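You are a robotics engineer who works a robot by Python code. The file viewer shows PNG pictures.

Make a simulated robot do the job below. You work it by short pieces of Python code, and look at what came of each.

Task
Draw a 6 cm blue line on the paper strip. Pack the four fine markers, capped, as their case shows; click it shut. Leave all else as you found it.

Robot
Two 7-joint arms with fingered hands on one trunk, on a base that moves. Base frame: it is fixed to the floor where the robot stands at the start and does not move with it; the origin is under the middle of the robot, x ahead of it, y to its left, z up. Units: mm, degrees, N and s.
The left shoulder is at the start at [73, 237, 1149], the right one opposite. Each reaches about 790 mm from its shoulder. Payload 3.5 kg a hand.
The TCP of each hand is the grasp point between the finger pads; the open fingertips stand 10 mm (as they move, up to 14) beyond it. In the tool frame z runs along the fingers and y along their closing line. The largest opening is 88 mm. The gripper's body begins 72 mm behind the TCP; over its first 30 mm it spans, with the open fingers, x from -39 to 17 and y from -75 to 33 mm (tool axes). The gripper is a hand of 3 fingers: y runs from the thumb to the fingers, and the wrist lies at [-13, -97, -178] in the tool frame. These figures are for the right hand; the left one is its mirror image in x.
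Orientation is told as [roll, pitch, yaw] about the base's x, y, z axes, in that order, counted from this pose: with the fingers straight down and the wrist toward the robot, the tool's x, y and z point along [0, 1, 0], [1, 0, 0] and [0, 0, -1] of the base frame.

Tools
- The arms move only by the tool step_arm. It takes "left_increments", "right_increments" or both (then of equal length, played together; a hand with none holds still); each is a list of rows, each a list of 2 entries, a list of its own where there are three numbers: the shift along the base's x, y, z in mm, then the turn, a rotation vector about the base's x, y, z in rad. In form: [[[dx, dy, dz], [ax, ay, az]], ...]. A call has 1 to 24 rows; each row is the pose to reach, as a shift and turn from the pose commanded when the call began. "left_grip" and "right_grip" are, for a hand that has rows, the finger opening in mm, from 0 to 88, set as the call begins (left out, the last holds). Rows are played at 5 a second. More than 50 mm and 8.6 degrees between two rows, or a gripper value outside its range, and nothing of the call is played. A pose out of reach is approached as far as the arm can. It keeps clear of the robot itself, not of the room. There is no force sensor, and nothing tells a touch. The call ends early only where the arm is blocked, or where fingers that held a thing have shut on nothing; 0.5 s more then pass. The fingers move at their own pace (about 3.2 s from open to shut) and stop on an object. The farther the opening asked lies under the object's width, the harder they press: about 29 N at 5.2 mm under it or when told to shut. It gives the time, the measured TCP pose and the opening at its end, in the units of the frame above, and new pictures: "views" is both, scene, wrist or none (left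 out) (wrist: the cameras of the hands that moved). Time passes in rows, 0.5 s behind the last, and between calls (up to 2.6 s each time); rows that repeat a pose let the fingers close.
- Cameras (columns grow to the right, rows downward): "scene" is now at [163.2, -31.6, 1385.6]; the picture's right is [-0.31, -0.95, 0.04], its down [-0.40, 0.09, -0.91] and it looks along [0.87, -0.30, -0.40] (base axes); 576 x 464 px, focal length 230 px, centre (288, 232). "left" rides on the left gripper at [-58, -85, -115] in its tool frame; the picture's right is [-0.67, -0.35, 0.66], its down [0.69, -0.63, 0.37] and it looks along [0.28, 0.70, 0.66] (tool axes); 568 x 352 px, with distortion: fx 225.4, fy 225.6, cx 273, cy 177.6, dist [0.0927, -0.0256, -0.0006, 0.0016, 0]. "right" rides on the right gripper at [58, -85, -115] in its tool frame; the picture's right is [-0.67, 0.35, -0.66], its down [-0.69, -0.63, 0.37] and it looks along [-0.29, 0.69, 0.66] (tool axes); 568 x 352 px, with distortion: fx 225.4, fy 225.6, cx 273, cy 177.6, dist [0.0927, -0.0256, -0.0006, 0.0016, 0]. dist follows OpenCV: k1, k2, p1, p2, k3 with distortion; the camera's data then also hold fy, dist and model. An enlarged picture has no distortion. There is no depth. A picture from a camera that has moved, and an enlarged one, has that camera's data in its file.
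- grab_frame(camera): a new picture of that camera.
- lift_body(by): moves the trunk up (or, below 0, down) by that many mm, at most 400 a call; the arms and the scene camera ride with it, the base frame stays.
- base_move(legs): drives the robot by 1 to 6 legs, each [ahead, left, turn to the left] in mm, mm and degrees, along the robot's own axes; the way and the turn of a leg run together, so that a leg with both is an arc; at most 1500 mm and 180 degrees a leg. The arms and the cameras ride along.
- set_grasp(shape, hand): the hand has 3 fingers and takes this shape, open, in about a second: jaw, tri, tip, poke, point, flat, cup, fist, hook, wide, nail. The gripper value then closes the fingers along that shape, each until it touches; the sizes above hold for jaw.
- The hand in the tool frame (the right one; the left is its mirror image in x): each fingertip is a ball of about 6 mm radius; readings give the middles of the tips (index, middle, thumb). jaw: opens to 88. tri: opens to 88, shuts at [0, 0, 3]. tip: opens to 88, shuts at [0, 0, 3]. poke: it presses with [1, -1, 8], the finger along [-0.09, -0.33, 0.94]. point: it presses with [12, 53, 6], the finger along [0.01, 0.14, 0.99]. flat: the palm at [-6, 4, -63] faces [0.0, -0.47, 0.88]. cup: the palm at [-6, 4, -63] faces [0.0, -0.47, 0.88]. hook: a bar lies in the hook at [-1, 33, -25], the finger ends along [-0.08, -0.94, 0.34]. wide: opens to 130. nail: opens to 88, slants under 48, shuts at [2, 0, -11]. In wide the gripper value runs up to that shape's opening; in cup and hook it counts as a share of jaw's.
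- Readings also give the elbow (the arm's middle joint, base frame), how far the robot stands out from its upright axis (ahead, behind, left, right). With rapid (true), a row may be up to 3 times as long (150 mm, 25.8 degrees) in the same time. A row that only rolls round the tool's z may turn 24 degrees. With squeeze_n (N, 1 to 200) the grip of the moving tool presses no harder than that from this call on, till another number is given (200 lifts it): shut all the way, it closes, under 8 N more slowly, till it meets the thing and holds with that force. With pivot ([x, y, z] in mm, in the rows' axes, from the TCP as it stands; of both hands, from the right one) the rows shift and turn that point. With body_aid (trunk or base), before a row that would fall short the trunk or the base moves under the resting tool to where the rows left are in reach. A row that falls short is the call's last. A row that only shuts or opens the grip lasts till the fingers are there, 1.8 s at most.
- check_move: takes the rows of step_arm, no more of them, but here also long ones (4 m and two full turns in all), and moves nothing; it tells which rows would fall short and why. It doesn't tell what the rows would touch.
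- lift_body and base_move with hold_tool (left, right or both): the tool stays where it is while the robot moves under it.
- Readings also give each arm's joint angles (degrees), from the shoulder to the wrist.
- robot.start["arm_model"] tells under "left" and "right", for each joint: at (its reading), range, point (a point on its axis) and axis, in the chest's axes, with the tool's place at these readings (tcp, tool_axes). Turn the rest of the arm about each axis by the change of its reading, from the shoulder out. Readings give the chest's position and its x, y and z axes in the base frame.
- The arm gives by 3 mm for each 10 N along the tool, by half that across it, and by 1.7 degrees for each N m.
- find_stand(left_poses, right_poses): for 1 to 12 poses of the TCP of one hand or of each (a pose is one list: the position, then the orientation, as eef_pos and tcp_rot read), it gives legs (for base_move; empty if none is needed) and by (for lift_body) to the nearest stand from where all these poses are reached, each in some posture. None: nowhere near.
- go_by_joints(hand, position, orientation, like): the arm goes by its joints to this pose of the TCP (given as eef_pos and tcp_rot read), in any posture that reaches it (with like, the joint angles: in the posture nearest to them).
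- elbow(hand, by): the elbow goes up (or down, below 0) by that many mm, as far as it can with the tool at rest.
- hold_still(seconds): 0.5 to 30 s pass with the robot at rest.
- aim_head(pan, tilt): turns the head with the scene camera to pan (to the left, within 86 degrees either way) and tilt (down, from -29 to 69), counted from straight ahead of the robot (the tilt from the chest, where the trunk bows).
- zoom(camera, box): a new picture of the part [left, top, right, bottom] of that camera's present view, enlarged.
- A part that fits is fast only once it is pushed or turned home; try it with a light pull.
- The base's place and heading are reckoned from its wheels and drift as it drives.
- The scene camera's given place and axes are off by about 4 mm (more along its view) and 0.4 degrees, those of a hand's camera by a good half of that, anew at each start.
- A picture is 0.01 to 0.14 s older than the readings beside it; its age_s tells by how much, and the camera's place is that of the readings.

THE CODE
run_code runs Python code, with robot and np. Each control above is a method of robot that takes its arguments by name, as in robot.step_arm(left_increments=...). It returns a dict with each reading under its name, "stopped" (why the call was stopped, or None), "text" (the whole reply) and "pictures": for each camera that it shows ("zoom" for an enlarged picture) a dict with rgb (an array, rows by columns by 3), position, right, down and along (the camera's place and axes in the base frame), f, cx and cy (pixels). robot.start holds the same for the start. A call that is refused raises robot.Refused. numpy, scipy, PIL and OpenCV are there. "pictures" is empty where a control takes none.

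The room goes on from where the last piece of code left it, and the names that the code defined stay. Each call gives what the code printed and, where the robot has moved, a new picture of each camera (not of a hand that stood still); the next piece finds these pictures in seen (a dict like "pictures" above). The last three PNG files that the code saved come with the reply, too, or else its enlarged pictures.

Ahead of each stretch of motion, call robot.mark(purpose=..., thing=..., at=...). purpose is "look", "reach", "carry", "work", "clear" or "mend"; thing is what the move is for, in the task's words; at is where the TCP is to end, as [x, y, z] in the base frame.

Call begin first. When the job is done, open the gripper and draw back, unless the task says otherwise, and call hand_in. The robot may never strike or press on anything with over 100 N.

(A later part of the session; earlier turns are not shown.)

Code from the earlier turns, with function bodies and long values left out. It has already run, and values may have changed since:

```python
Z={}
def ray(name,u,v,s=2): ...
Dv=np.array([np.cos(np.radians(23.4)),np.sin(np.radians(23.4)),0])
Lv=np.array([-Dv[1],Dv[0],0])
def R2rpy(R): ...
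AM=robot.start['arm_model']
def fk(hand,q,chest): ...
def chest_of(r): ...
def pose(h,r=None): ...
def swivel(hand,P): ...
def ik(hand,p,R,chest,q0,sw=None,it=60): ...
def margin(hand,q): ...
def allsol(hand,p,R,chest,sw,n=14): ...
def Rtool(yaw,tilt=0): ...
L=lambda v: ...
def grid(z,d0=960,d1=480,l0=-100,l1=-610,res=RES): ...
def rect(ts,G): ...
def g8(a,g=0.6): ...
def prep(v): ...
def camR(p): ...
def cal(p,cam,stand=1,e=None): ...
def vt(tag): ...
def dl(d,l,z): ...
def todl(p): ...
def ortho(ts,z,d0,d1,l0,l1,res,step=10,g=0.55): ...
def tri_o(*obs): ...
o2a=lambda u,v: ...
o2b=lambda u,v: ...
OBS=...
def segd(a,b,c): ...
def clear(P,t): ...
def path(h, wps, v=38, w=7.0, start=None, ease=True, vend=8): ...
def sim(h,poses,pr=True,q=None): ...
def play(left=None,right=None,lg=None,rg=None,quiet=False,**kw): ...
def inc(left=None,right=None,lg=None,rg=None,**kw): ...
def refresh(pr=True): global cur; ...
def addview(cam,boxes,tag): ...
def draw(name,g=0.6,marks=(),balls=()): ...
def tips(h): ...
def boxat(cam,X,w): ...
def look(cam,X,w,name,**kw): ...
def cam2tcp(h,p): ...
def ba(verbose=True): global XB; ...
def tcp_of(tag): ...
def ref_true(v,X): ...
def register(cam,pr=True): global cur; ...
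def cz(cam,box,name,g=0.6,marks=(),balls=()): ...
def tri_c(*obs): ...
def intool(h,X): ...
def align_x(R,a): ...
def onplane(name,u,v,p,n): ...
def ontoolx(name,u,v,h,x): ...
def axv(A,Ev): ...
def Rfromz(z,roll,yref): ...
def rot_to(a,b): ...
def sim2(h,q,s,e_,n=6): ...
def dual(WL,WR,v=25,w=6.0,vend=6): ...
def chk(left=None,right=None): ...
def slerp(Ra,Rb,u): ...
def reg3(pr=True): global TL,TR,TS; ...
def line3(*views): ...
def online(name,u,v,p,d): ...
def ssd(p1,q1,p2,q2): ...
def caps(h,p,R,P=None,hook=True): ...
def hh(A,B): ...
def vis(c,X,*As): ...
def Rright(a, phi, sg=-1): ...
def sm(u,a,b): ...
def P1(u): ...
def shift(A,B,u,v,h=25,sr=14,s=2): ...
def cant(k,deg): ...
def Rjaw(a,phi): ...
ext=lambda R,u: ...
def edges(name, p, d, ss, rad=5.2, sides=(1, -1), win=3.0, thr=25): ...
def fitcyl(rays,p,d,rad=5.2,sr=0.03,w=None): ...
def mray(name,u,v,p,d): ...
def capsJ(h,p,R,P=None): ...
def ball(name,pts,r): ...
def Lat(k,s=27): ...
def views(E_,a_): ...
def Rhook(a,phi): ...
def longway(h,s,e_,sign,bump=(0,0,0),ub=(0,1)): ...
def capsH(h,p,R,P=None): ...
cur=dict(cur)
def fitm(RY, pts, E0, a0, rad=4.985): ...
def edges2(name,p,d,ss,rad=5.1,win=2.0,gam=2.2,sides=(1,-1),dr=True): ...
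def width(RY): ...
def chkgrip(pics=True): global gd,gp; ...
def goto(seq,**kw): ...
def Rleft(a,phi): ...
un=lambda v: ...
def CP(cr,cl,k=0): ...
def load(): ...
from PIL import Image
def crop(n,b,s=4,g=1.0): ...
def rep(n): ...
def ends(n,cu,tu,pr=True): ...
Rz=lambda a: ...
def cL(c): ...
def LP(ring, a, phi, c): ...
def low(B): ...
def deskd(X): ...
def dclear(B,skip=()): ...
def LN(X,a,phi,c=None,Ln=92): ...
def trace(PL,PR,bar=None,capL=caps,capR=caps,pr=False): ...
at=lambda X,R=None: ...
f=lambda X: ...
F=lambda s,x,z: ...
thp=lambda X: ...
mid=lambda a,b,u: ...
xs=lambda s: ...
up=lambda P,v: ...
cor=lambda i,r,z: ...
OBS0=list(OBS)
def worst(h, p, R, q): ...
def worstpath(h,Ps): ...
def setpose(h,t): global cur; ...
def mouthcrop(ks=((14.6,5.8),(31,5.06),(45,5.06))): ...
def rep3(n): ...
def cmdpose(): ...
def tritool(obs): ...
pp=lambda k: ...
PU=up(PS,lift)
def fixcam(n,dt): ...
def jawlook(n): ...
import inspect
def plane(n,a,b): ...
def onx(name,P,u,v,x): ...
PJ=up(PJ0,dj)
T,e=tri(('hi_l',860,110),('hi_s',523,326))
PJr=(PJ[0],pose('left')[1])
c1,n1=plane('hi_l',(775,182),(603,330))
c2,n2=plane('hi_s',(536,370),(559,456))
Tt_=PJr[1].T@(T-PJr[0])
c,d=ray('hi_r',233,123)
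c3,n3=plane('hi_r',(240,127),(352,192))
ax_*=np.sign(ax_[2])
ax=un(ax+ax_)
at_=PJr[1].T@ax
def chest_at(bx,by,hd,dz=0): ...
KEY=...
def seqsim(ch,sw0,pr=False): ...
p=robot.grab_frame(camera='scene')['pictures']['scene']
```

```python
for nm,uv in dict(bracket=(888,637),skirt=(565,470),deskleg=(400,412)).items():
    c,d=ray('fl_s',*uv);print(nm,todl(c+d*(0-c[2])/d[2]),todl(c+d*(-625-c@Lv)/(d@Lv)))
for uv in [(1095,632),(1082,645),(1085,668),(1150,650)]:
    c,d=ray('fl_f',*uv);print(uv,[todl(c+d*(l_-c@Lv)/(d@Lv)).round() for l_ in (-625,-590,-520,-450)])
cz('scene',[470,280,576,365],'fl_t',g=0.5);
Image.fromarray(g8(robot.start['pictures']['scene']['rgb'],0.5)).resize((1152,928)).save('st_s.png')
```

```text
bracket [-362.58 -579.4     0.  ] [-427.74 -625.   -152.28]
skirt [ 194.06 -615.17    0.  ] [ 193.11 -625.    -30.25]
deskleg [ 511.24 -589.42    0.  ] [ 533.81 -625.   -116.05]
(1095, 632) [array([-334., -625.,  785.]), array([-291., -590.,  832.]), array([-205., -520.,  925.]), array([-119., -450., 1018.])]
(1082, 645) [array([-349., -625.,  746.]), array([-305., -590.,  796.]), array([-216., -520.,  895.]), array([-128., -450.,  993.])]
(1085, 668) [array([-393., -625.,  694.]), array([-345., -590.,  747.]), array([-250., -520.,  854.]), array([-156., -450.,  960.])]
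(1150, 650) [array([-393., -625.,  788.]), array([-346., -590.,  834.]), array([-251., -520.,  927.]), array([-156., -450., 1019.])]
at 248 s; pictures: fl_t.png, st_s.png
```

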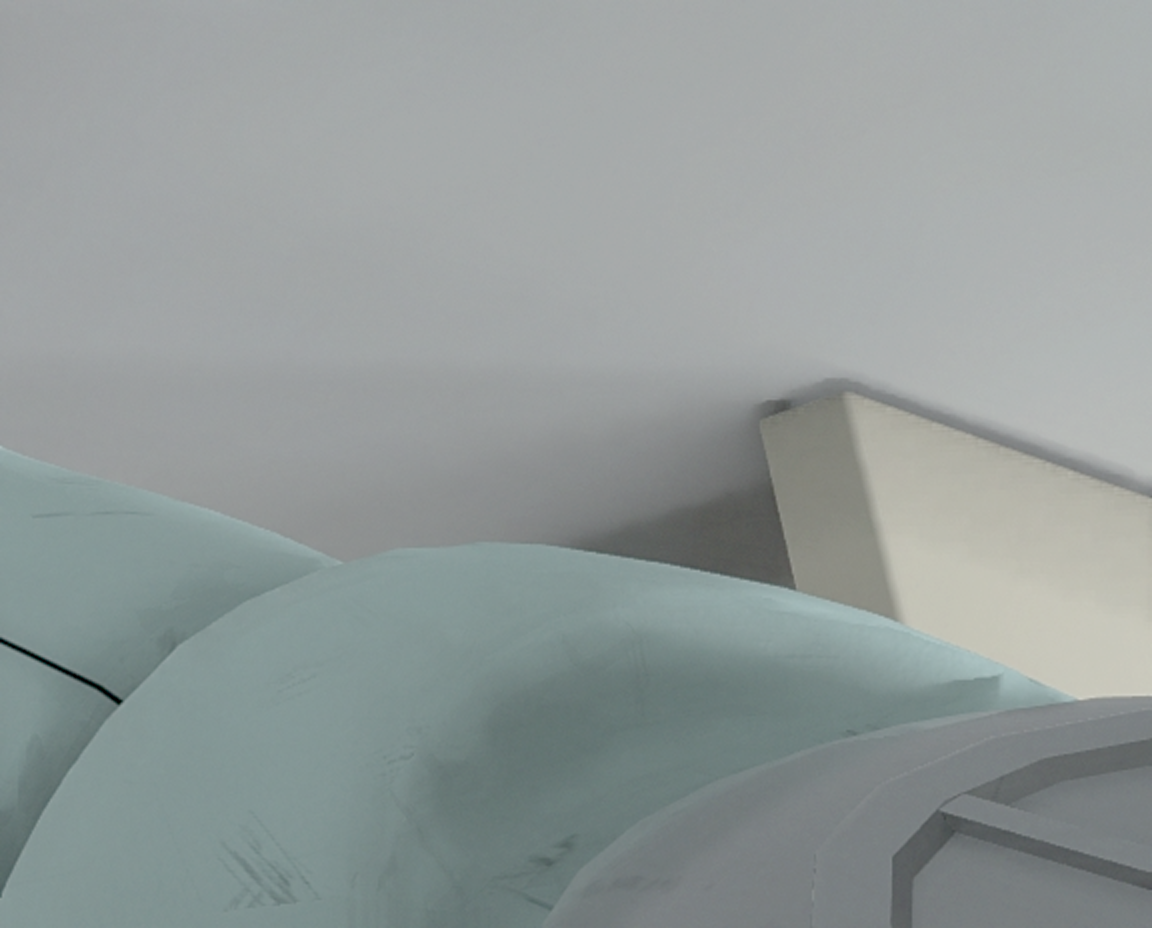

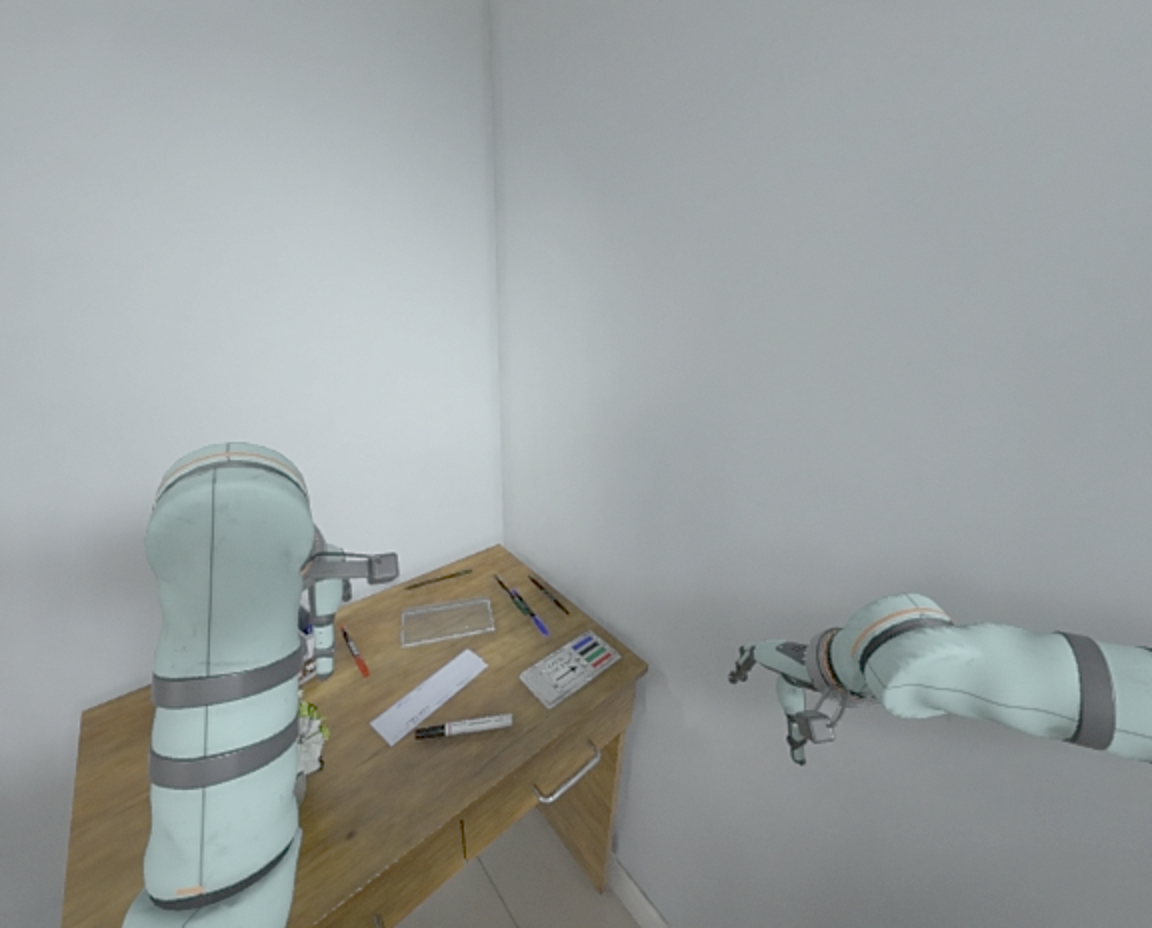

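```python
def scan(ch,P_,q0,sws=(20,40,60,80,100,120,140,160)):
    o=[]
    q1,e,P=ik('left',*P_,ch,q0)
    for sw in sws:
        q,e,P=ik('left',*P_,ch,q1,sw=sw,it=40)
        o.append((sw,int(margin('left',q)) if e<1 else None,int(q[4]),int(q[5]),int(q[6])))
    return o
for bd_,bl_,hd,dz in [(184,-200,-45,0),(184,-160,-45,0),(130,-200,-45,-30),(130,-160,-45,-60)]:
    b=dl(bd_,bl_,0);ch=chest_at(b[0],b[1],hd,dz);P=fk('left',cur['left_joint angles'],ch)[2]
    print((bd_,bl_,hd,dz),'shoulder',todl(P[1]).round())
    print(' gpl',scan(ch,KEY['gpl'],[32,35,-55,99,62,-136,174]))
    for tl_ in (-15,15):print(' gpl tilt',tl_,scan(ch,(KEY['gpl'][0],Rtool(23.4,tl_)),[32,35,-55,99,62,-136,174]))
    print(' rpick',scan(ch,KEY['rpick'],[15,77,-53,66,162,-39,-85]))
    print(' kpick',scan(ch,KEY['kpick'],[47,53,-69,55,113,-27,-27]),ik('left',*KEY['kpick'],ch,[47,53,-69,55,113,-27,-27])[0][3])
print(Rtool(23.4,15)[:,2]@Dv)
```

```text
(184, -200, -45, 0) shoulder [ 425. -156. 1212.]
 gpl [(20, 32, 25, -130, 139), (40, 12, 47, -137, 159), (60, -2, 63, -135, 174), (80, -11, 72, -126, 183), (100, -17, 78, -112, 189), (120, -20, 81, -95, 192), (140, -22, 85, -78, 194), (160, -23, 88, -61, 195)]
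 gpl tilt -15 [(20, 25, 12, -133, 146), (40, 1, 40, -147, 170), (60, -20, 65, -153, 192), (80, -30, 79, -146, 202), (100, -34, 86, -131, 206), (120, -34, 90, -114, 206), (140, -33, 94, -96, 205), (160, -31, 99, -78, 203)]
 gpl tilt 15 [(20, 34, 40, -129, 133), (40, 23, 56, -128, 148), (60, 12, 66, -121, 159), (80, 5, 72, -108, 166), (100, 0, 76, -93, 171), (120, -3, 78, -77, 175), (140, -7, 80, -60, 179), (160, -11, 80, -43, 183)]
 rpick [(20, 48, 85, -103, -48), (40, 55, 94, -88, -48), (60, 51, 103, -74, -50), (80, 47, 115, -59, -56), (100, 32, 131, -46, -65), (120, 8, 155, -35, -82), (140, -27, 191, -31, -107), (160, -64, 228, -37, -129)]
 kpick [(20, 46, 62, -68, -29), (40, 52, 73, -59, -24), (60, 52, 83, -49, -22), (80, 52, 96, -38, -22), (100, 51, 112, -27, -27), (120, 22, 141, -17, -44), (140, -32, 196, -14, -85), (160, -80, 244, -21, -113)] 55.21769604237582
(184, -160, -45, 0) shoulder [ 425. -116. 1212.]
 gpl [(20, 33, 24, -128, 138), (40, 15, 45, -133, 156), (60, 2, 61, -131, 169), (80, -6, 72, -122, 178), (100, -10, 79, -108, 182), (120, -13, 84, -93, 185), (140, -14, 89, -76, 186), (160, -13, 95, -59, 185)]
 gpl tilt -15 [(20, 27, 10, -129, 144), (40, 6, 37, -141, 165), (60, -11, 60, -145, 183), (80, -21, 74, -139, 193), (100, -25, 83, -127, 197), (120, -26, 90, -111, 198), (140, -25, 96, -94, 197), (160, -22, 103, -77, 194)]
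 gpl tilt 15 [(20, 35, 39, -126, 132), (40, 25, 55, -125, 146), (60, 15, 66, -118, 156), (80, 9, 74, -106, 162), (100, 5, 79, -91, 166), (120, 2, 83, -75, 169), (140, 1, 87, -58, 170), (160, 0, 92, -41, 170)]
 rpick [(20, 48, 82, -98, -46), (40, 56, 91, -85, -45), (60, 55, 101, -70, -47), (80, 51, 112, -55, -51), (100, 35, 128, -42, -61), (120, 9, 154, -32, -79), (140, -29, 193, -28, -106), (160, -68, 232, -34, -130)]
 kpick [(20, 37, 62, -60, -34), (40, 37, 75, -54, -31), (60, 37, 89, -46, -29), (80, 37, 105, -38, -31), (100, 37, 125, -30, -37), (120, 10, 153, -24, -50), (140, -26, 190, -22, -71), (160, -62, 226, -25, -88)] 39.72473231273537
(130, -200, -45, -30) shoulder [ 371. -156. 1182.]
 gpl [(20, 34, 25, -129, 128), (40, 23, 46, -135, 148), (60, 7, 61, -134, 164), (80, -1, 71, -124, 173), (100, -7, 76, -111, 179), (120, -11, 79, -95, 183), (140, -14, 81, -78, 186), (160, -17, 83, -60, 189)]
 gpl tilt -15 [(20, 36, 8, -127, 132), (40, 15, 34, -141, 156), (60, -6, 58, -148, 178), (80, -19, 73, -144, 191), (100, -25, 81, -131, 197), (120, -28, 85, -115, 200), (140, -29, 88, -97, 201), (160, -28, 92, -79, 200)]
 gpl tilt 15 [(20, 31, 43, -132, 126), (40, 30, 59, -130, 141), (60, 20, 69, -122, 151), (80, 14, 74, -109, 157), (100, 10, 78, -93, 161), (120, 6, 79, -76, 165), (140, 3, 81, -59, 168), (160, -2, 81, -41, 172)]
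 rpick [(20, 57, 86, -104, -50), (40, 57, 98, -91, -50), (60, 54, 109, -78, -53), (80, 40, 123, -66, -59), (100, 22, 141, -55, -68), (120, 0, 163, -47, -81), (140, -27, 191, -44, -97), (160, -57, 221, -48, -112)]
 kpick [(20, 40, 67, -70, -35), (40, 40, 80, -62, -33), (60, 40, 94, -54, -32), (80, 41, 110, -45, -35), (100, 34, 129, -36, -41), (120, 7, 156, -30, -54), (140, -26, 190, -28, -73), (160, -60, 224, -31, -89)] 43.4272149975057
(130, -160, -45, -60) shoulder [ 371. -116. 1152.]
 gpl [(20, 28, 30, -135, 131), (40, 20, 52, -141, 151), (60, 6, 68, -138, 165), (80, 0, 77, -127, 172), (100, -4, 82, -112, 176), (120, -6, 85, -95, 178), (140, -7, 88, -77, 179), (160, -7, 92, -59, 179)]
 gpl tilt -15 [(20, 31, 12, -132, 132), (40, 14, 40, -146, 157), (60, -6, 64, -152, 178), (80, -17, 78, -145, 189), (100, -21, 85, -131, 193), (120, -22, 89, -114, 194), (140, -21, 93, -96, 193), (160, -20, 97, -78, 192)]
 gpl tilt 15 [(20, 25, 49, -138, 130), (40, 27, 65, -136, 144), (60, 19, 75, -126, 152), (80, 14, 81, -111, 157), (100, 12, 84, -95, 159), (120, 11, 87, -77, 160), (140, 11, 91, -59, 160), (160, -1, 95, -41, 159)]
 rpick [(20, 58, 87, -105, -41), (40, 63, 97, -92, -42), (60, 55, 108, -78, -45), (80, 42, 121, -65, -50), (100, 26, 137, -53, -59), (120, 3, 160, -44, -74), (140, -26, 190, -40, -93), (160, -58, 222, -44, -111)]
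 kpick [(20, 31, 66, -68, -35), (40, 31, 81, -62, -33), (60, 31, 97, -55, -33), (80, 32, 114, -48, -35), (100, 29, 134, -41, -41), (120, 5, 158, -36, -50), (140, -23, 187, -34, -62), (160, -52, 216, -36, -74)] 34.32604169945451
-0.25881904510252063
at 248 s; pictures: none, as the robot has not moved
```

```python
print(OBS);print(OBS0)
def clr(P,t,obs): return min(segd(a,b,np.array(c))-r-ro for a,b,r in ((P[1],P[3],65),(P[3],P[4],68),(P[4],P[5],50),(P[5],P[6],45),(P[6],(P[6]+t)/2,38)) for c,ro in obs)
QK=dict(blue=[42,58,-62,78,133,-77,-79],kpick=[47,53,-69,55,113,-27,-27],rpick=[15,77,-53,66,162,-39,-85],rpl=[46,52,-67,79,129,-72,-74],gpick=[39,59,-61,55,128,-33,-47],gpl=[32,35,-55,99,62,-136,174],lpick=[17,74,-50,97,38,-62,117])
for bd_,bl_,hd,dz in [(170,-200,-45,0),(170,-230,-45,20)]:
    b=dl(bd_,bl_,0);ch=chest_at(b[0],b[1],hd,dz)
    for k,q0 in QK.items():
        q1,e,P=ik('left',*KEY[k],ch,q0);o=[]
        for sw in (0,20,40,60,80,100):
            q,e,P=ik('left',*KEY[k],ch,q1,sw=sw,it=40);o.append((sw,int(margin('left',q)),int(clr(P,KEY[k][0],OBS)),int(clr(P,KEY[k][0],OBS0))))
        print(k,o)
```

```text
[((np.float64(567.4141771664032), np.float64(17.679420291283012), np.float64(841.5487229013279)), 26), ((np.float64(535.3019897336188), np.float64(47.67892370797264), np.float64(831.9827704489367)), 26), ((np.float64(544.0051252443493), np.float64(22.0987058624188), np.float64(801.9190772649412)), 26), ((np.float64(552.9004771473933), np.float64(66.0182146681234), np.float64(847.2954764765317)), 26), ((np.float64(588.3555367469293), np.float64(54.36335347882281), np.float64(842.0018176249473)), 26), ((np.float64(581.5916130525607), np.float64(36.380493210841536), np.float64(803.4898725970721)), 45), ((np.float64(556.2944429049983), np.float64(130.52202601013215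), np.float64(785.3887348233557)), 52), ((812, 165, 880), 15), ((822, 171, 840), 15), ((800, 200, 815), 40), ((850, 200, 815), 40), ((780, 250, 815), 40), ((830, 270, 815), 40)]
[((609, 174, 895), 40), ((570, 180, 865), 42), ((595, 140, 865), 40), ((660, 170, 860), 35), ((600, 225, 870), 40), ((812, 165, 880), 15), ((822, 171, 840), 15), ((800, 200, 815), 40), ((850, 200, 815), 40), ((780, 250, 815), 40), ((830, 270, 815), 40)]
blue [(0, -4, 17, 86), (20, 20, 14, 47), (40, 39, 39, 38), (60, 44, 83, 55), (80, 36, 133, 96), (100, 25, 159, 149)]
kpick [(0, 39, 62, 107), (20, 47, 63, 87), (40, 47, 77, 84), (60, 47, 102, 93), (80, 48, 133, 114), (100, 44, 149, 146)]
rpick [(0, 45, -40, -50), (20, 50, -40, -75), (40, 58, -40, -51), (60, 54, -40, -40), (80, 46, -40, -40), (100, 29, -40, -40)]
rpl [(0, 12, 20, 97), (20, 30, 8, 56), (40, 47, 35, 45), (60, 48, 78, 67), (80, 39, 130, 107), (100, 28, 180, 162)]
gpick [(0, 44, 56, 83), (20, 47, 57, 64), (40, 47, 72, 59), (60, 47, 87, 66), (80, 47, 91, 88), (100, 32, 108, 108)]
gpl [(0, 22, 28, 100), (20, 35, -10, 43), (40, 16, 5, 27), (60, 1, 61, 65), (80, -8, 120, 130), (100, -14, 174, 199)]
lpick [(0, 28, -33, 28), (20, 40, -27, -19), (40, 51, 9, -35), (60, 51, 57, -26), (80, 50, 88, 21), (100, 50, 99, 74)]
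blue [(0, -3, 31, 101), (20, 20, 23, 60), (40, 40, 47, 48), (60, 47, 90, 64), (80, 39, 139, 105), (100, 28, 165, 160)]
kpick [(0, 38, 70, 120), (20, 46, 68, 97), (40, 51, 84, 91), (60, 51, 109, 101), (80, 51, 137, 123), (100, 46, 154, 154)]
rpick [(0, 47, -40, -40), (20, 51, -40, -55), (40, 57, -40, -45), (60, 53, -40, -40), (80, 43, -40, -40), (100, 26, -40, -40)]
rpl [(0, 12, 34, 110), (20, 30, 18, 67), (40, 48, 43, 54), (60, 51, 85, 74), (80, 43, 138, 116), (100, 31, 187, 173)]
gpick [(0, 43, 66, 99), (20, 49, 67, 78), (40, 48, 79, 72), (60, 49, 95, 78), (80, 49, 99, 99), (100, 32, 115, 115)]
gpl [(0, 23, 40, 107), (20, 37, 2, 51), (40, 17, 18, 36), (60, 1, 71, 77), (80, -9, 128, 143), (100, -16, 183, 217)]
lpick [(0, 26, -18, 45), (20, 38, -16, 0), (40, 51, 10, -17), (60, 51, 56, -13), (80, 51, 98, 26), (100, 50, 104, 76)]
at 248 s; pictures: none, as the robot has not moved
```

```python
b=dl(170,-200,0);ch=chest_at(b[0],b[1],-45,0)
for yaw in (70,90,113,135,160):
    for sw in (20,50,80,110,140,170):
        print(yaw,sw,[(q.round().tolist(),round(margin('left',q))) for q,P in allsol('left',KEY['rpick'][0],Rtool(yaw),ch,sw)])
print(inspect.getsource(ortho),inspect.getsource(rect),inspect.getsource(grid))
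cz('scene',[50,240,170,337],'td_s',g=0.45);look('left',(830,150,790),170,'td_l',g=0.45);look('right',(830,150,790),110,'td_r',g=0.45);
```

```text
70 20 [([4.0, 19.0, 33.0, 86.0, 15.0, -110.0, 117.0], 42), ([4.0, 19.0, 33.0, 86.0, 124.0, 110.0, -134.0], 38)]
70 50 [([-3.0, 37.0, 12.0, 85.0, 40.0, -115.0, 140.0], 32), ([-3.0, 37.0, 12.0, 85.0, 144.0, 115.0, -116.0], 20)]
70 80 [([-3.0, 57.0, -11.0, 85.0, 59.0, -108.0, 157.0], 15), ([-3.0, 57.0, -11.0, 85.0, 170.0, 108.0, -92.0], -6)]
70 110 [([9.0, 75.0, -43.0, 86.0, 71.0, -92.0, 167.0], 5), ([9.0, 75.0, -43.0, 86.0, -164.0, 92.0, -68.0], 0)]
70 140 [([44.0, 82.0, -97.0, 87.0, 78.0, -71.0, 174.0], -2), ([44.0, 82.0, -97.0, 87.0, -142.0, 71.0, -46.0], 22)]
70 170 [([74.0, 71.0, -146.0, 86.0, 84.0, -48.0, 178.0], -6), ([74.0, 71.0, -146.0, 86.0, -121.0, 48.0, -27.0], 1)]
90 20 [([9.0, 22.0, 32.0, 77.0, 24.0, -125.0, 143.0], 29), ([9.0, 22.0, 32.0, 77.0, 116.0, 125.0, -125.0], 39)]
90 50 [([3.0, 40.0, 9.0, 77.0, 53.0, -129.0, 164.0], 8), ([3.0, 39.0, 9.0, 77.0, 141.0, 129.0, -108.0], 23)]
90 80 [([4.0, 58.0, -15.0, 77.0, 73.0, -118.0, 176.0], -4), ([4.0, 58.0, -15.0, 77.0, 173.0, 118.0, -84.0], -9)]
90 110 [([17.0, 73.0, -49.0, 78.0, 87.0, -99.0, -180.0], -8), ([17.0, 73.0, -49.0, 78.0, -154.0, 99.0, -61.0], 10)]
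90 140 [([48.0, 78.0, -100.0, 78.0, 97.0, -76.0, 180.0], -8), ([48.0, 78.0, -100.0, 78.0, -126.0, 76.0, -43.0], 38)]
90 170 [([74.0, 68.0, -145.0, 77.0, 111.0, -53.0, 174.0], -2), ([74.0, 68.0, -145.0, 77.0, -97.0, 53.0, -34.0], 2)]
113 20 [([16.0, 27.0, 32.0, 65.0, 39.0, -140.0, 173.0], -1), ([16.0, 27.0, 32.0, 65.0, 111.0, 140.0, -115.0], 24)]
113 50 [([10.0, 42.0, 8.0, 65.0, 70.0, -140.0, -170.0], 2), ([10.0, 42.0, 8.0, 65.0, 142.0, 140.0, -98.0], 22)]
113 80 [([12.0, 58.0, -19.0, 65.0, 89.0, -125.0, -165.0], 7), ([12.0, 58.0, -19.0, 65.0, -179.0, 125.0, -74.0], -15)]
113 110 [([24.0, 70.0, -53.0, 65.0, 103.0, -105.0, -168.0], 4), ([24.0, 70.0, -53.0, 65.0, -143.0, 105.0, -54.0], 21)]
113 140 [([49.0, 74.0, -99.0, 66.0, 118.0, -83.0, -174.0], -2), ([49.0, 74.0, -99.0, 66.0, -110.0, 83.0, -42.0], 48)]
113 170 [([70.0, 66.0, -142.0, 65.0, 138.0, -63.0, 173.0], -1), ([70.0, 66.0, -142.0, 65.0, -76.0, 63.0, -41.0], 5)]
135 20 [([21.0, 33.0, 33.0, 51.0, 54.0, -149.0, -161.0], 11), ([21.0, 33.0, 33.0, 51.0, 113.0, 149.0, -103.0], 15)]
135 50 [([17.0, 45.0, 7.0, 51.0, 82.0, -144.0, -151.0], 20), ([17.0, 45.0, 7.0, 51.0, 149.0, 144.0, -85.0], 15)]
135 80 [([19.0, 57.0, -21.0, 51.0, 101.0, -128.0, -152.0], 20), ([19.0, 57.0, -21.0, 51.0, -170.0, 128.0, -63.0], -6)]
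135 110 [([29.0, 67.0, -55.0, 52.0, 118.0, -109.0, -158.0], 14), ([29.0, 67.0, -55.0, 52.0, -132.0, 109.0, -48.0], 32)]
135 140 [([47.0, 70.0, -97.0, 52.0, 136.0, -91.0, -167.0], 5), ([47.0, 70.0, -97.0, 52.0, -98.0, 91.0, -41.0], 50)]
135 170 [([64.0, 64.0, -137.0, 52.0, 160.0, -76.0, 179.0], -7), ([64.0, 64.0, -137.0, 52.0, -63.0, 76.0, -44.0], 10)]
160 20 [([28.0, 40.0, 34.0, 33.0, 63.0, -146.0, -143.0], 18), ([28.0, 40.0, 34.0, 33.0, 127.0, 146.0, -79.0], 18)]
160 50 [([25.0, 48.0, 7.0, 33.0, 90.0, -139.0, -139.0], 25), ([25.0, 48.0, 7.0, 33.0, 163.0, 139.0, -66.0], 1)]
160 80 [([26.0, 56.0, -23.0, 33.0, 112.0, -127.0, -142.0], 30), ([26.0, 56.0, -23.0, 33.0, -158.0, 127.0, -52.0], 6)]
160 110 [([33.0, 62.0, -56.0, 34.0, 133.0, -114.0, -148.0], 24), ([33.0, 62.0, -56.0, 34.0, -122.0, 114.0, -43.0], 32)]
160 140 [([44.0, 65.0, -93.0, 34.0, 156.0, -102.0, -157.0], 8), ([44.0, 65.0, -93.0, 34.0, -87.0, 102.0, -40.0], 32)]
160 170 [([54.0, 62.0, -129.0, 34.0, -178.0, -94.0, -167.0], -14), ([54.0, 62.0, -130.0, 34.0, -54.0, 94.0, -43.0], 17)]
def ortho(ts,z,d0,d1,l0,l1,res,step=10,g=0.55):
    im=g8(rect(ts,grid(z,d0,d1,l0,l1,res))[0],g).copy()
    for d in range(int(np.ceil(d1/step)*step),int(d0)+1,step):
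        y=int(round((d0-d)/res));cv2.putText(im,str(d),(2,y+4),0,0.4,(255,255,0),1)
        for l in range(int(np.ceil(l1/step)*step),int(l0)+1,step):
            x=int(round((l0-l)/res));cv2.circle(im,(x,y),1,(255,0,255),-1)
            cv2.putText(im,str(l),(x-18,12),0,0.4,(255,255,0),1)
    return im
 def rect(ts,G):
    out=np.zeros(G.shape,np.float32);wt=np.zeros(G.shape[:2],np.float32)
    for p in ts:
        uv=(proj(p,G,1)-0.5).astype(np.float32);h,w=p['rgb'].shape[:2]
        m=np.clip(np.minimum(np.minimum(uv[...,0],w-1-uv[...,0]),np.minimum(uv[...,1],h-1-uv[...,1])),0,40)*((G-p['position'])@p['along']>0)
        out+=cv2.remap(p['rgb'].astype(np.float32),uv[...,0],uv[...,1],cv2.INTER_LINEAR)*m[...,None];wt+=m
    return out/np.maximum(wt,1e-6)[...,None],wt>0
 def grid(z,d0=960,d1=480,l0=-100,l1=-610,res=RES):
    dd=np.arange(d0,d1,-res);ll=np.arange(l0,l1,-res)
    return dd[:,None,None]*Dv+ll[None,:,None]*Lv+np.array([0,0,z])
at 248 s; pictures: td_s.png, td_l.png, td_r.png
```

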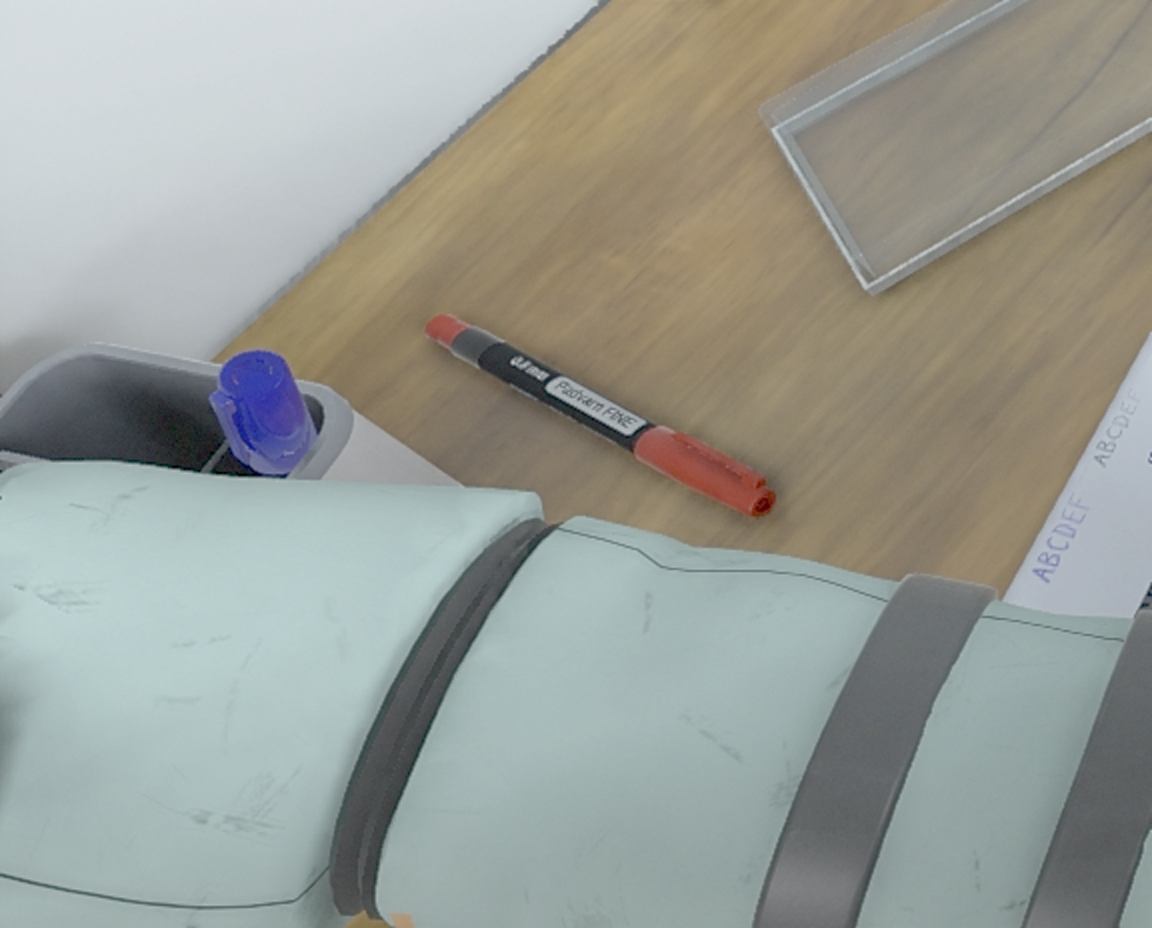

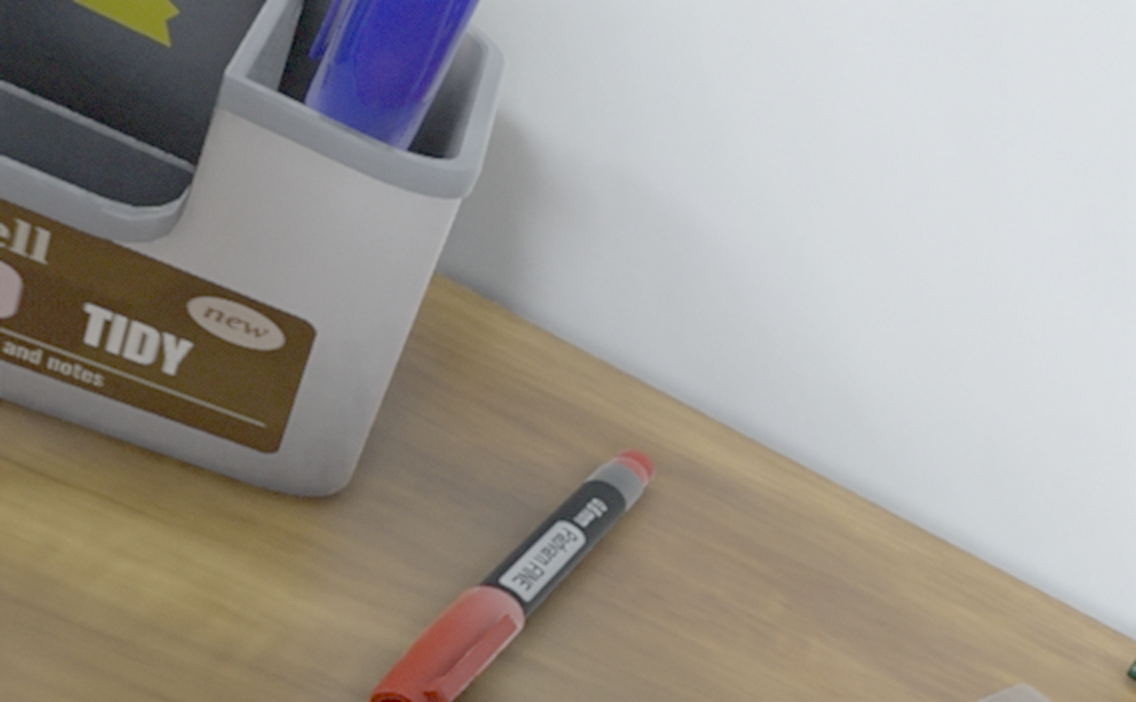

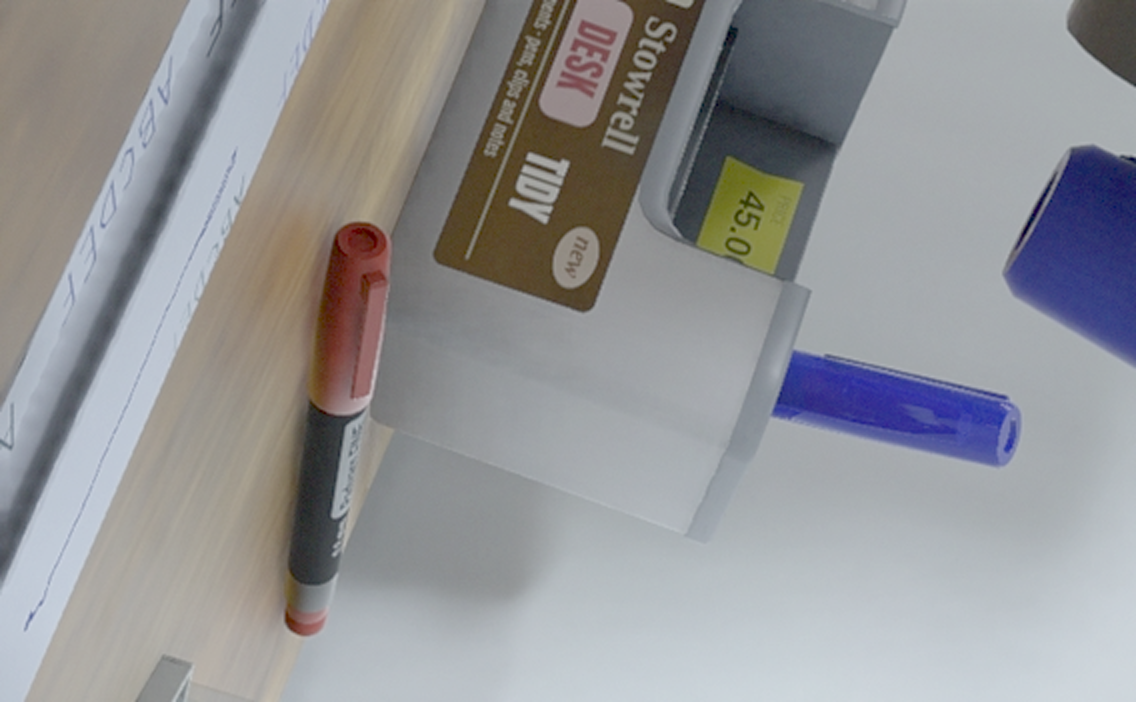

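```python
NB=(dl(170,-220,0),-45.0)
b0_=np.array(cur['robot x, y, heading']);QB=Rz(b0_[2]-NB[1])
back=lambda P_:(QB@(P_[0]-NB[0])+np.r_[b0_[:2],0],QB@P_[1])
ch2=chest_at(NB[0][0],NB[0][1],NB[1])
for yaw in (113,120):print(scan(ch2,(KEY['rpick'][0],Rtool(yaw)),[12,58,-19,65,89,-125,-165]))
print(scan(ch2,KEY['gpl'],QK['gpl']))
HOV=back((dl(588,-467,880),Rtool(-156.6)));print(todl(HOV[0]),R2rpy(HOV[1]))
PRK=(back((dl(340,-455,860),np.eye(3)))[0],PU[1]);print(todl(PRK[0]))
ch=chest_of(cur);setpose('left',PJ[0]);setpose('right',PU[0])
OUT=up(pose('left'),ax*72)
qa,e,P=ik('left',*OUT,ch,cur['left_joint angles']);print(qa,swivel('left',P))
qb,e,P=ik('left',*HOV,ch,QK['blue'],sw=85);print(qb,e)
WL=[fk('left',qa+(qb-qa)*u,ch)[:2] for u in np.linspace(0,1,9)]
BAR=(np.array([-43.,0,3]),np.array([100.,0,-5]))
for p,R in WL:print(todl(p).round(),R2rpy(R).round(),todl(p+R@BAR[1]).round())
```

```text
[(20, -18, 37, -139, -190), (40, -4, 59, -141, -176), (60, 3, 75, -136, -168), (80, 5, 87, -125, -166), (100, 5, 97, -111, -166), (120, 2, 105, -96, -169), (140, -2, 115, -81, -174), (160, -9, 127, -67, -181)]
[(20, -9, 42, -143, -181), (40, 3, 64, -144, -168), (60, 9, 80, -138, -162), (80, 10, 91, -126, -161), (100, 8, 101, -113, -163), (120, 5, 111, -98, -166), (140, 0, 121, -84, -172), (160, -8, 134, -70, -180)]
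[(20, 34, 24, -129, 135), (40, 15, 45, -136, 156), (60, 0, 60, -134, 172), (80, -10, 70, -126, 182), (100, -17, 75, -112, 189), (120, -21, 79, -96, 193), (140, -24, 81, -79, 196), (160, -27, 83, -62, 199)]
[ 649.97 -194.05  880.  ] [   0.     0.  -142.4]
[ 406.61 -243.25  860.  ]
[  67.19   38.15  -98.02  120.83   30.82 -139.54 -106.71] 91.88072453616189
[ 36.06  67.73 -42.48  94.99 137.14 -92.99 -61.32] 0.010116453577777898
[ 527. -389.  994.] [-85.   2.  30.] [ 522. -375.  895.]
[ 584. -372.  947.] [-76.  16.  45.] [ 549. -355.  855.]
[ 629. -340.  903.] [-64.  28.  65.] [ 566. -331.  826.]
[ 657. -299.  867.] [-49.  36.  90.] [ 576. -310.  808.]
[ 668. -257.  841.] [-31.  38. 120.] [ 584. -296.  803.]
[ 667. -222.  828.] [-15.  34. 149.] [ 595. -289.  810.]
[ 658. -200.  830.] [ -5.  24. 175.] [ 612. -288.  827.]
[ 650. -191.  848.] [  -0.   13. -163.] [ 639. -290.  852.]
[ 650. -194.  880.] [  -0.   -0. -142.] [ 674. -291.  885.]
at 248 s; pictures: none, as the robot has not moved
```

```python
PLx=path('left',[OUT],v=20,vend=12)
PRx=[up(PU,PU[1]@np.array([0,2.0,-1.0]))]*len(PLx)
trace(PLx,PRx,capL=capsJ);worstpath('left',PLx[-1:])
robot.mark(purpose='carry',thing='blue marker',at=L(dl(588,-467,770)))
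play(left=PLx,right=PRx,rg=30);
PLn=pose('left');cz('left',[150,130,410,291],'hj_l',g=0.45);look('scene',OUT[0]-ax*30,96,'hj_s',g=0.45);look('right',OUT[0]-ax*60,200,'hj_r',g=0.5);
```

```text
6 rows; min [mL mR flowers hh bar deskL deskR elbR sw] [23.0, 29.0, 57.0, 21.0, 0.0, 139.0, 67.0, -367.0, 92.0] end [  67.   38.  -98.  121.   31. -140. -107.] [  37.    6.  -34.   59.  125.  -60. -143.]
left [(92, 38, -139, (44, 44))]
t 249.8 stopped: None
  left [640.8, -149.1, 992.9] [-85.3, 2.1, 29.6] w 10.3 q [67.7, 38.3, -98.9, 120.8, 30.9, -139.8, -105.5] elb [635.2, 163.6, 1107.9] l -102 sw 93 tips [[-4.9, 11.3, 2.4], [9.5, 11.5, 3.0], [-1.3, -7.8, 1.9]]
  right [669.7, -126.4, 843.0] [-68.1, -14.4, 104.6] w 11.0 q [36.9, 5.4, -33.8, 59.3, 124.7, -59.1, -142.7] elb [261.0, -291.7, 959.6] l -371 sw 28 tips [[6.1, 4.9, -35.3], [-9.3, 3.6, -31.6], [40.5, 41.3, -34.8]]
  chest [187.0, 25.0, 1206.1] [0.8566, -0.5094, -0.0826] base [191.7, 20.7, -30.8] [504.0, 264.0, 418.0, 306.0]
["left joints allow a turn about the tool's z of: [100.0, -360.0]", "right joints allow a turn about the tool's z of: [60.0, -110.0]"]
at 250 s; pictures: scene, left, hj_l.png, hj_s.png, hj_r.png
```

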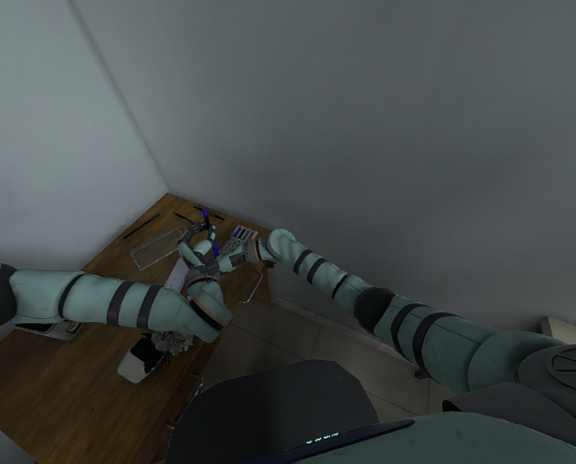

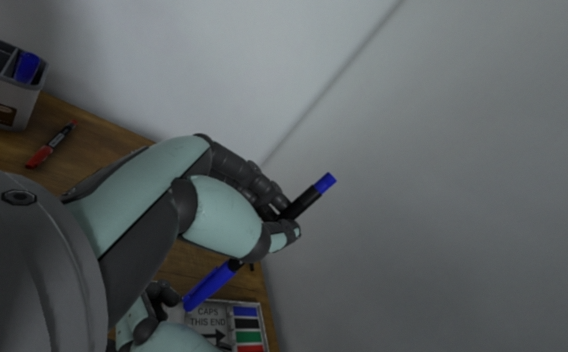

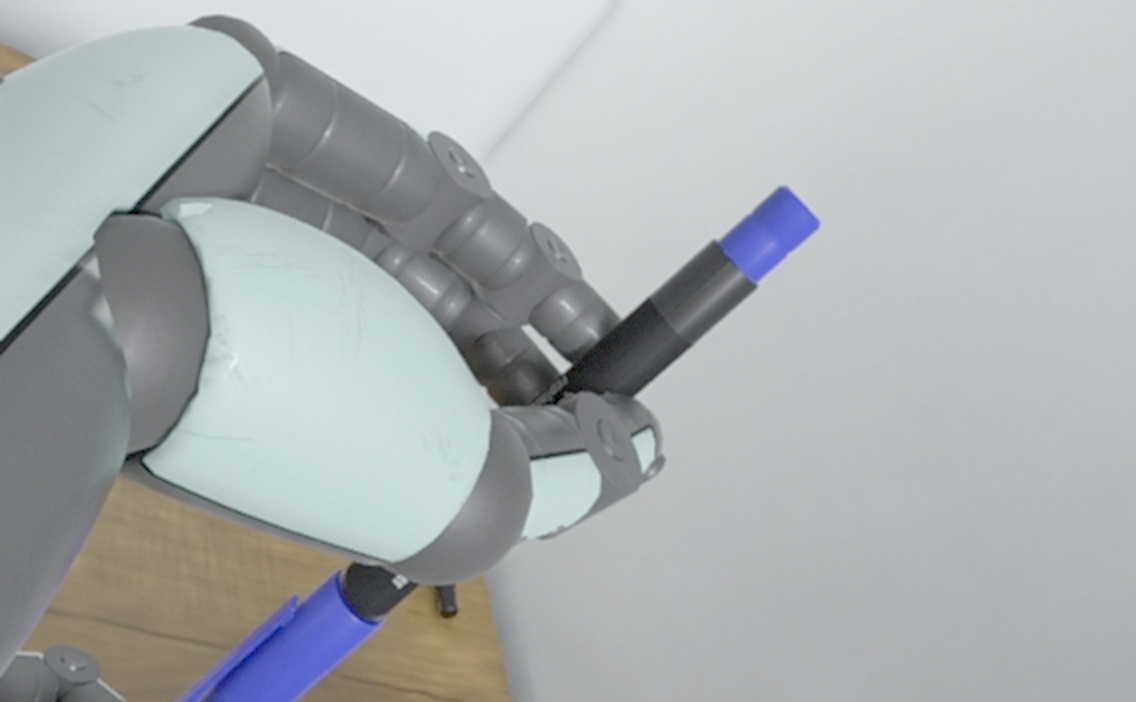

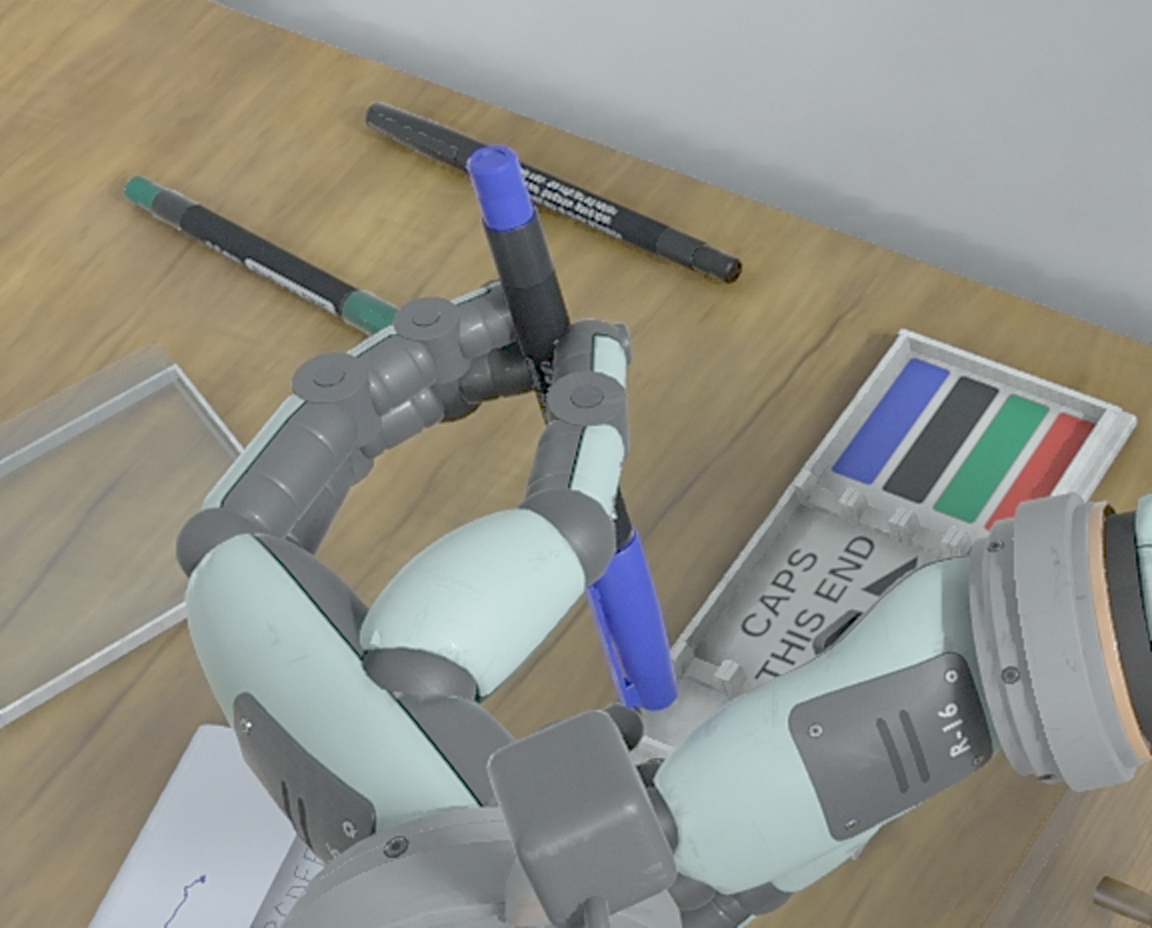

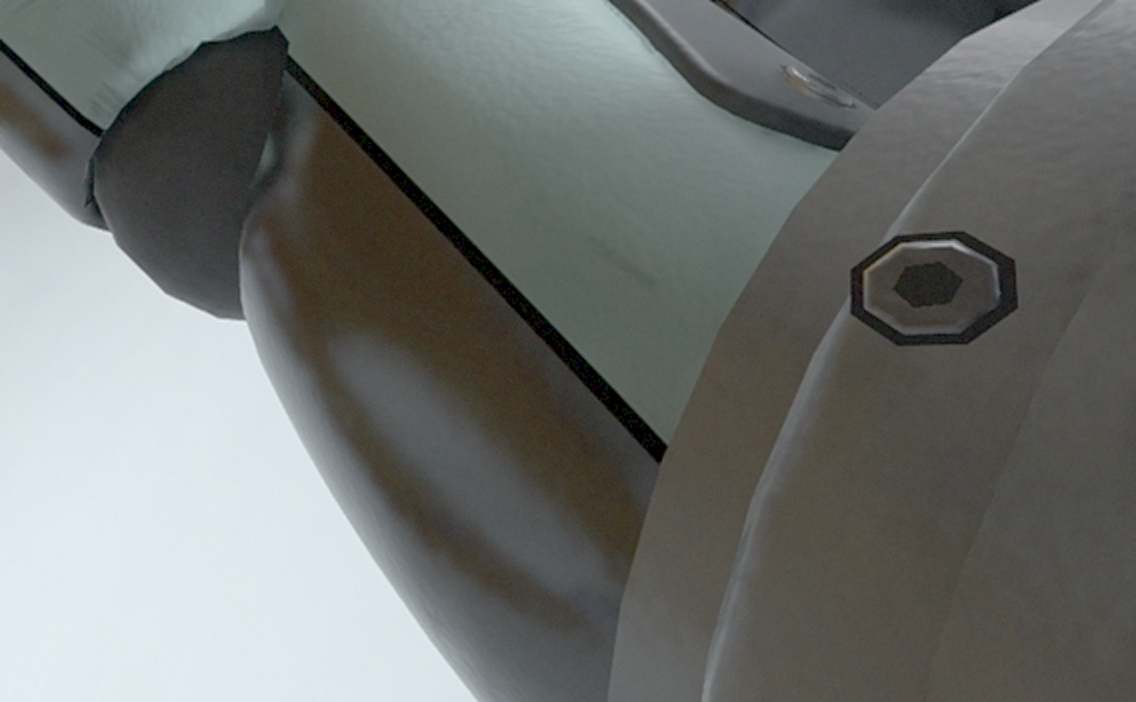

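```python
cz('left',[160,245,270,313+0],'hk_l',g=0.45);look('scene',OUT[0]-ax*30,64,'hk_s',g=0.45);cz('left',[255,160,365,228],'hk_t',g=0.45);
for n in ('hk_l','hk_t','hj_l'):fixcam(n,OUT[0]-pose('left')[0])
```

```text
at 250 s; pictures: hk_l.png, hk_s.png, hk_t.png
```

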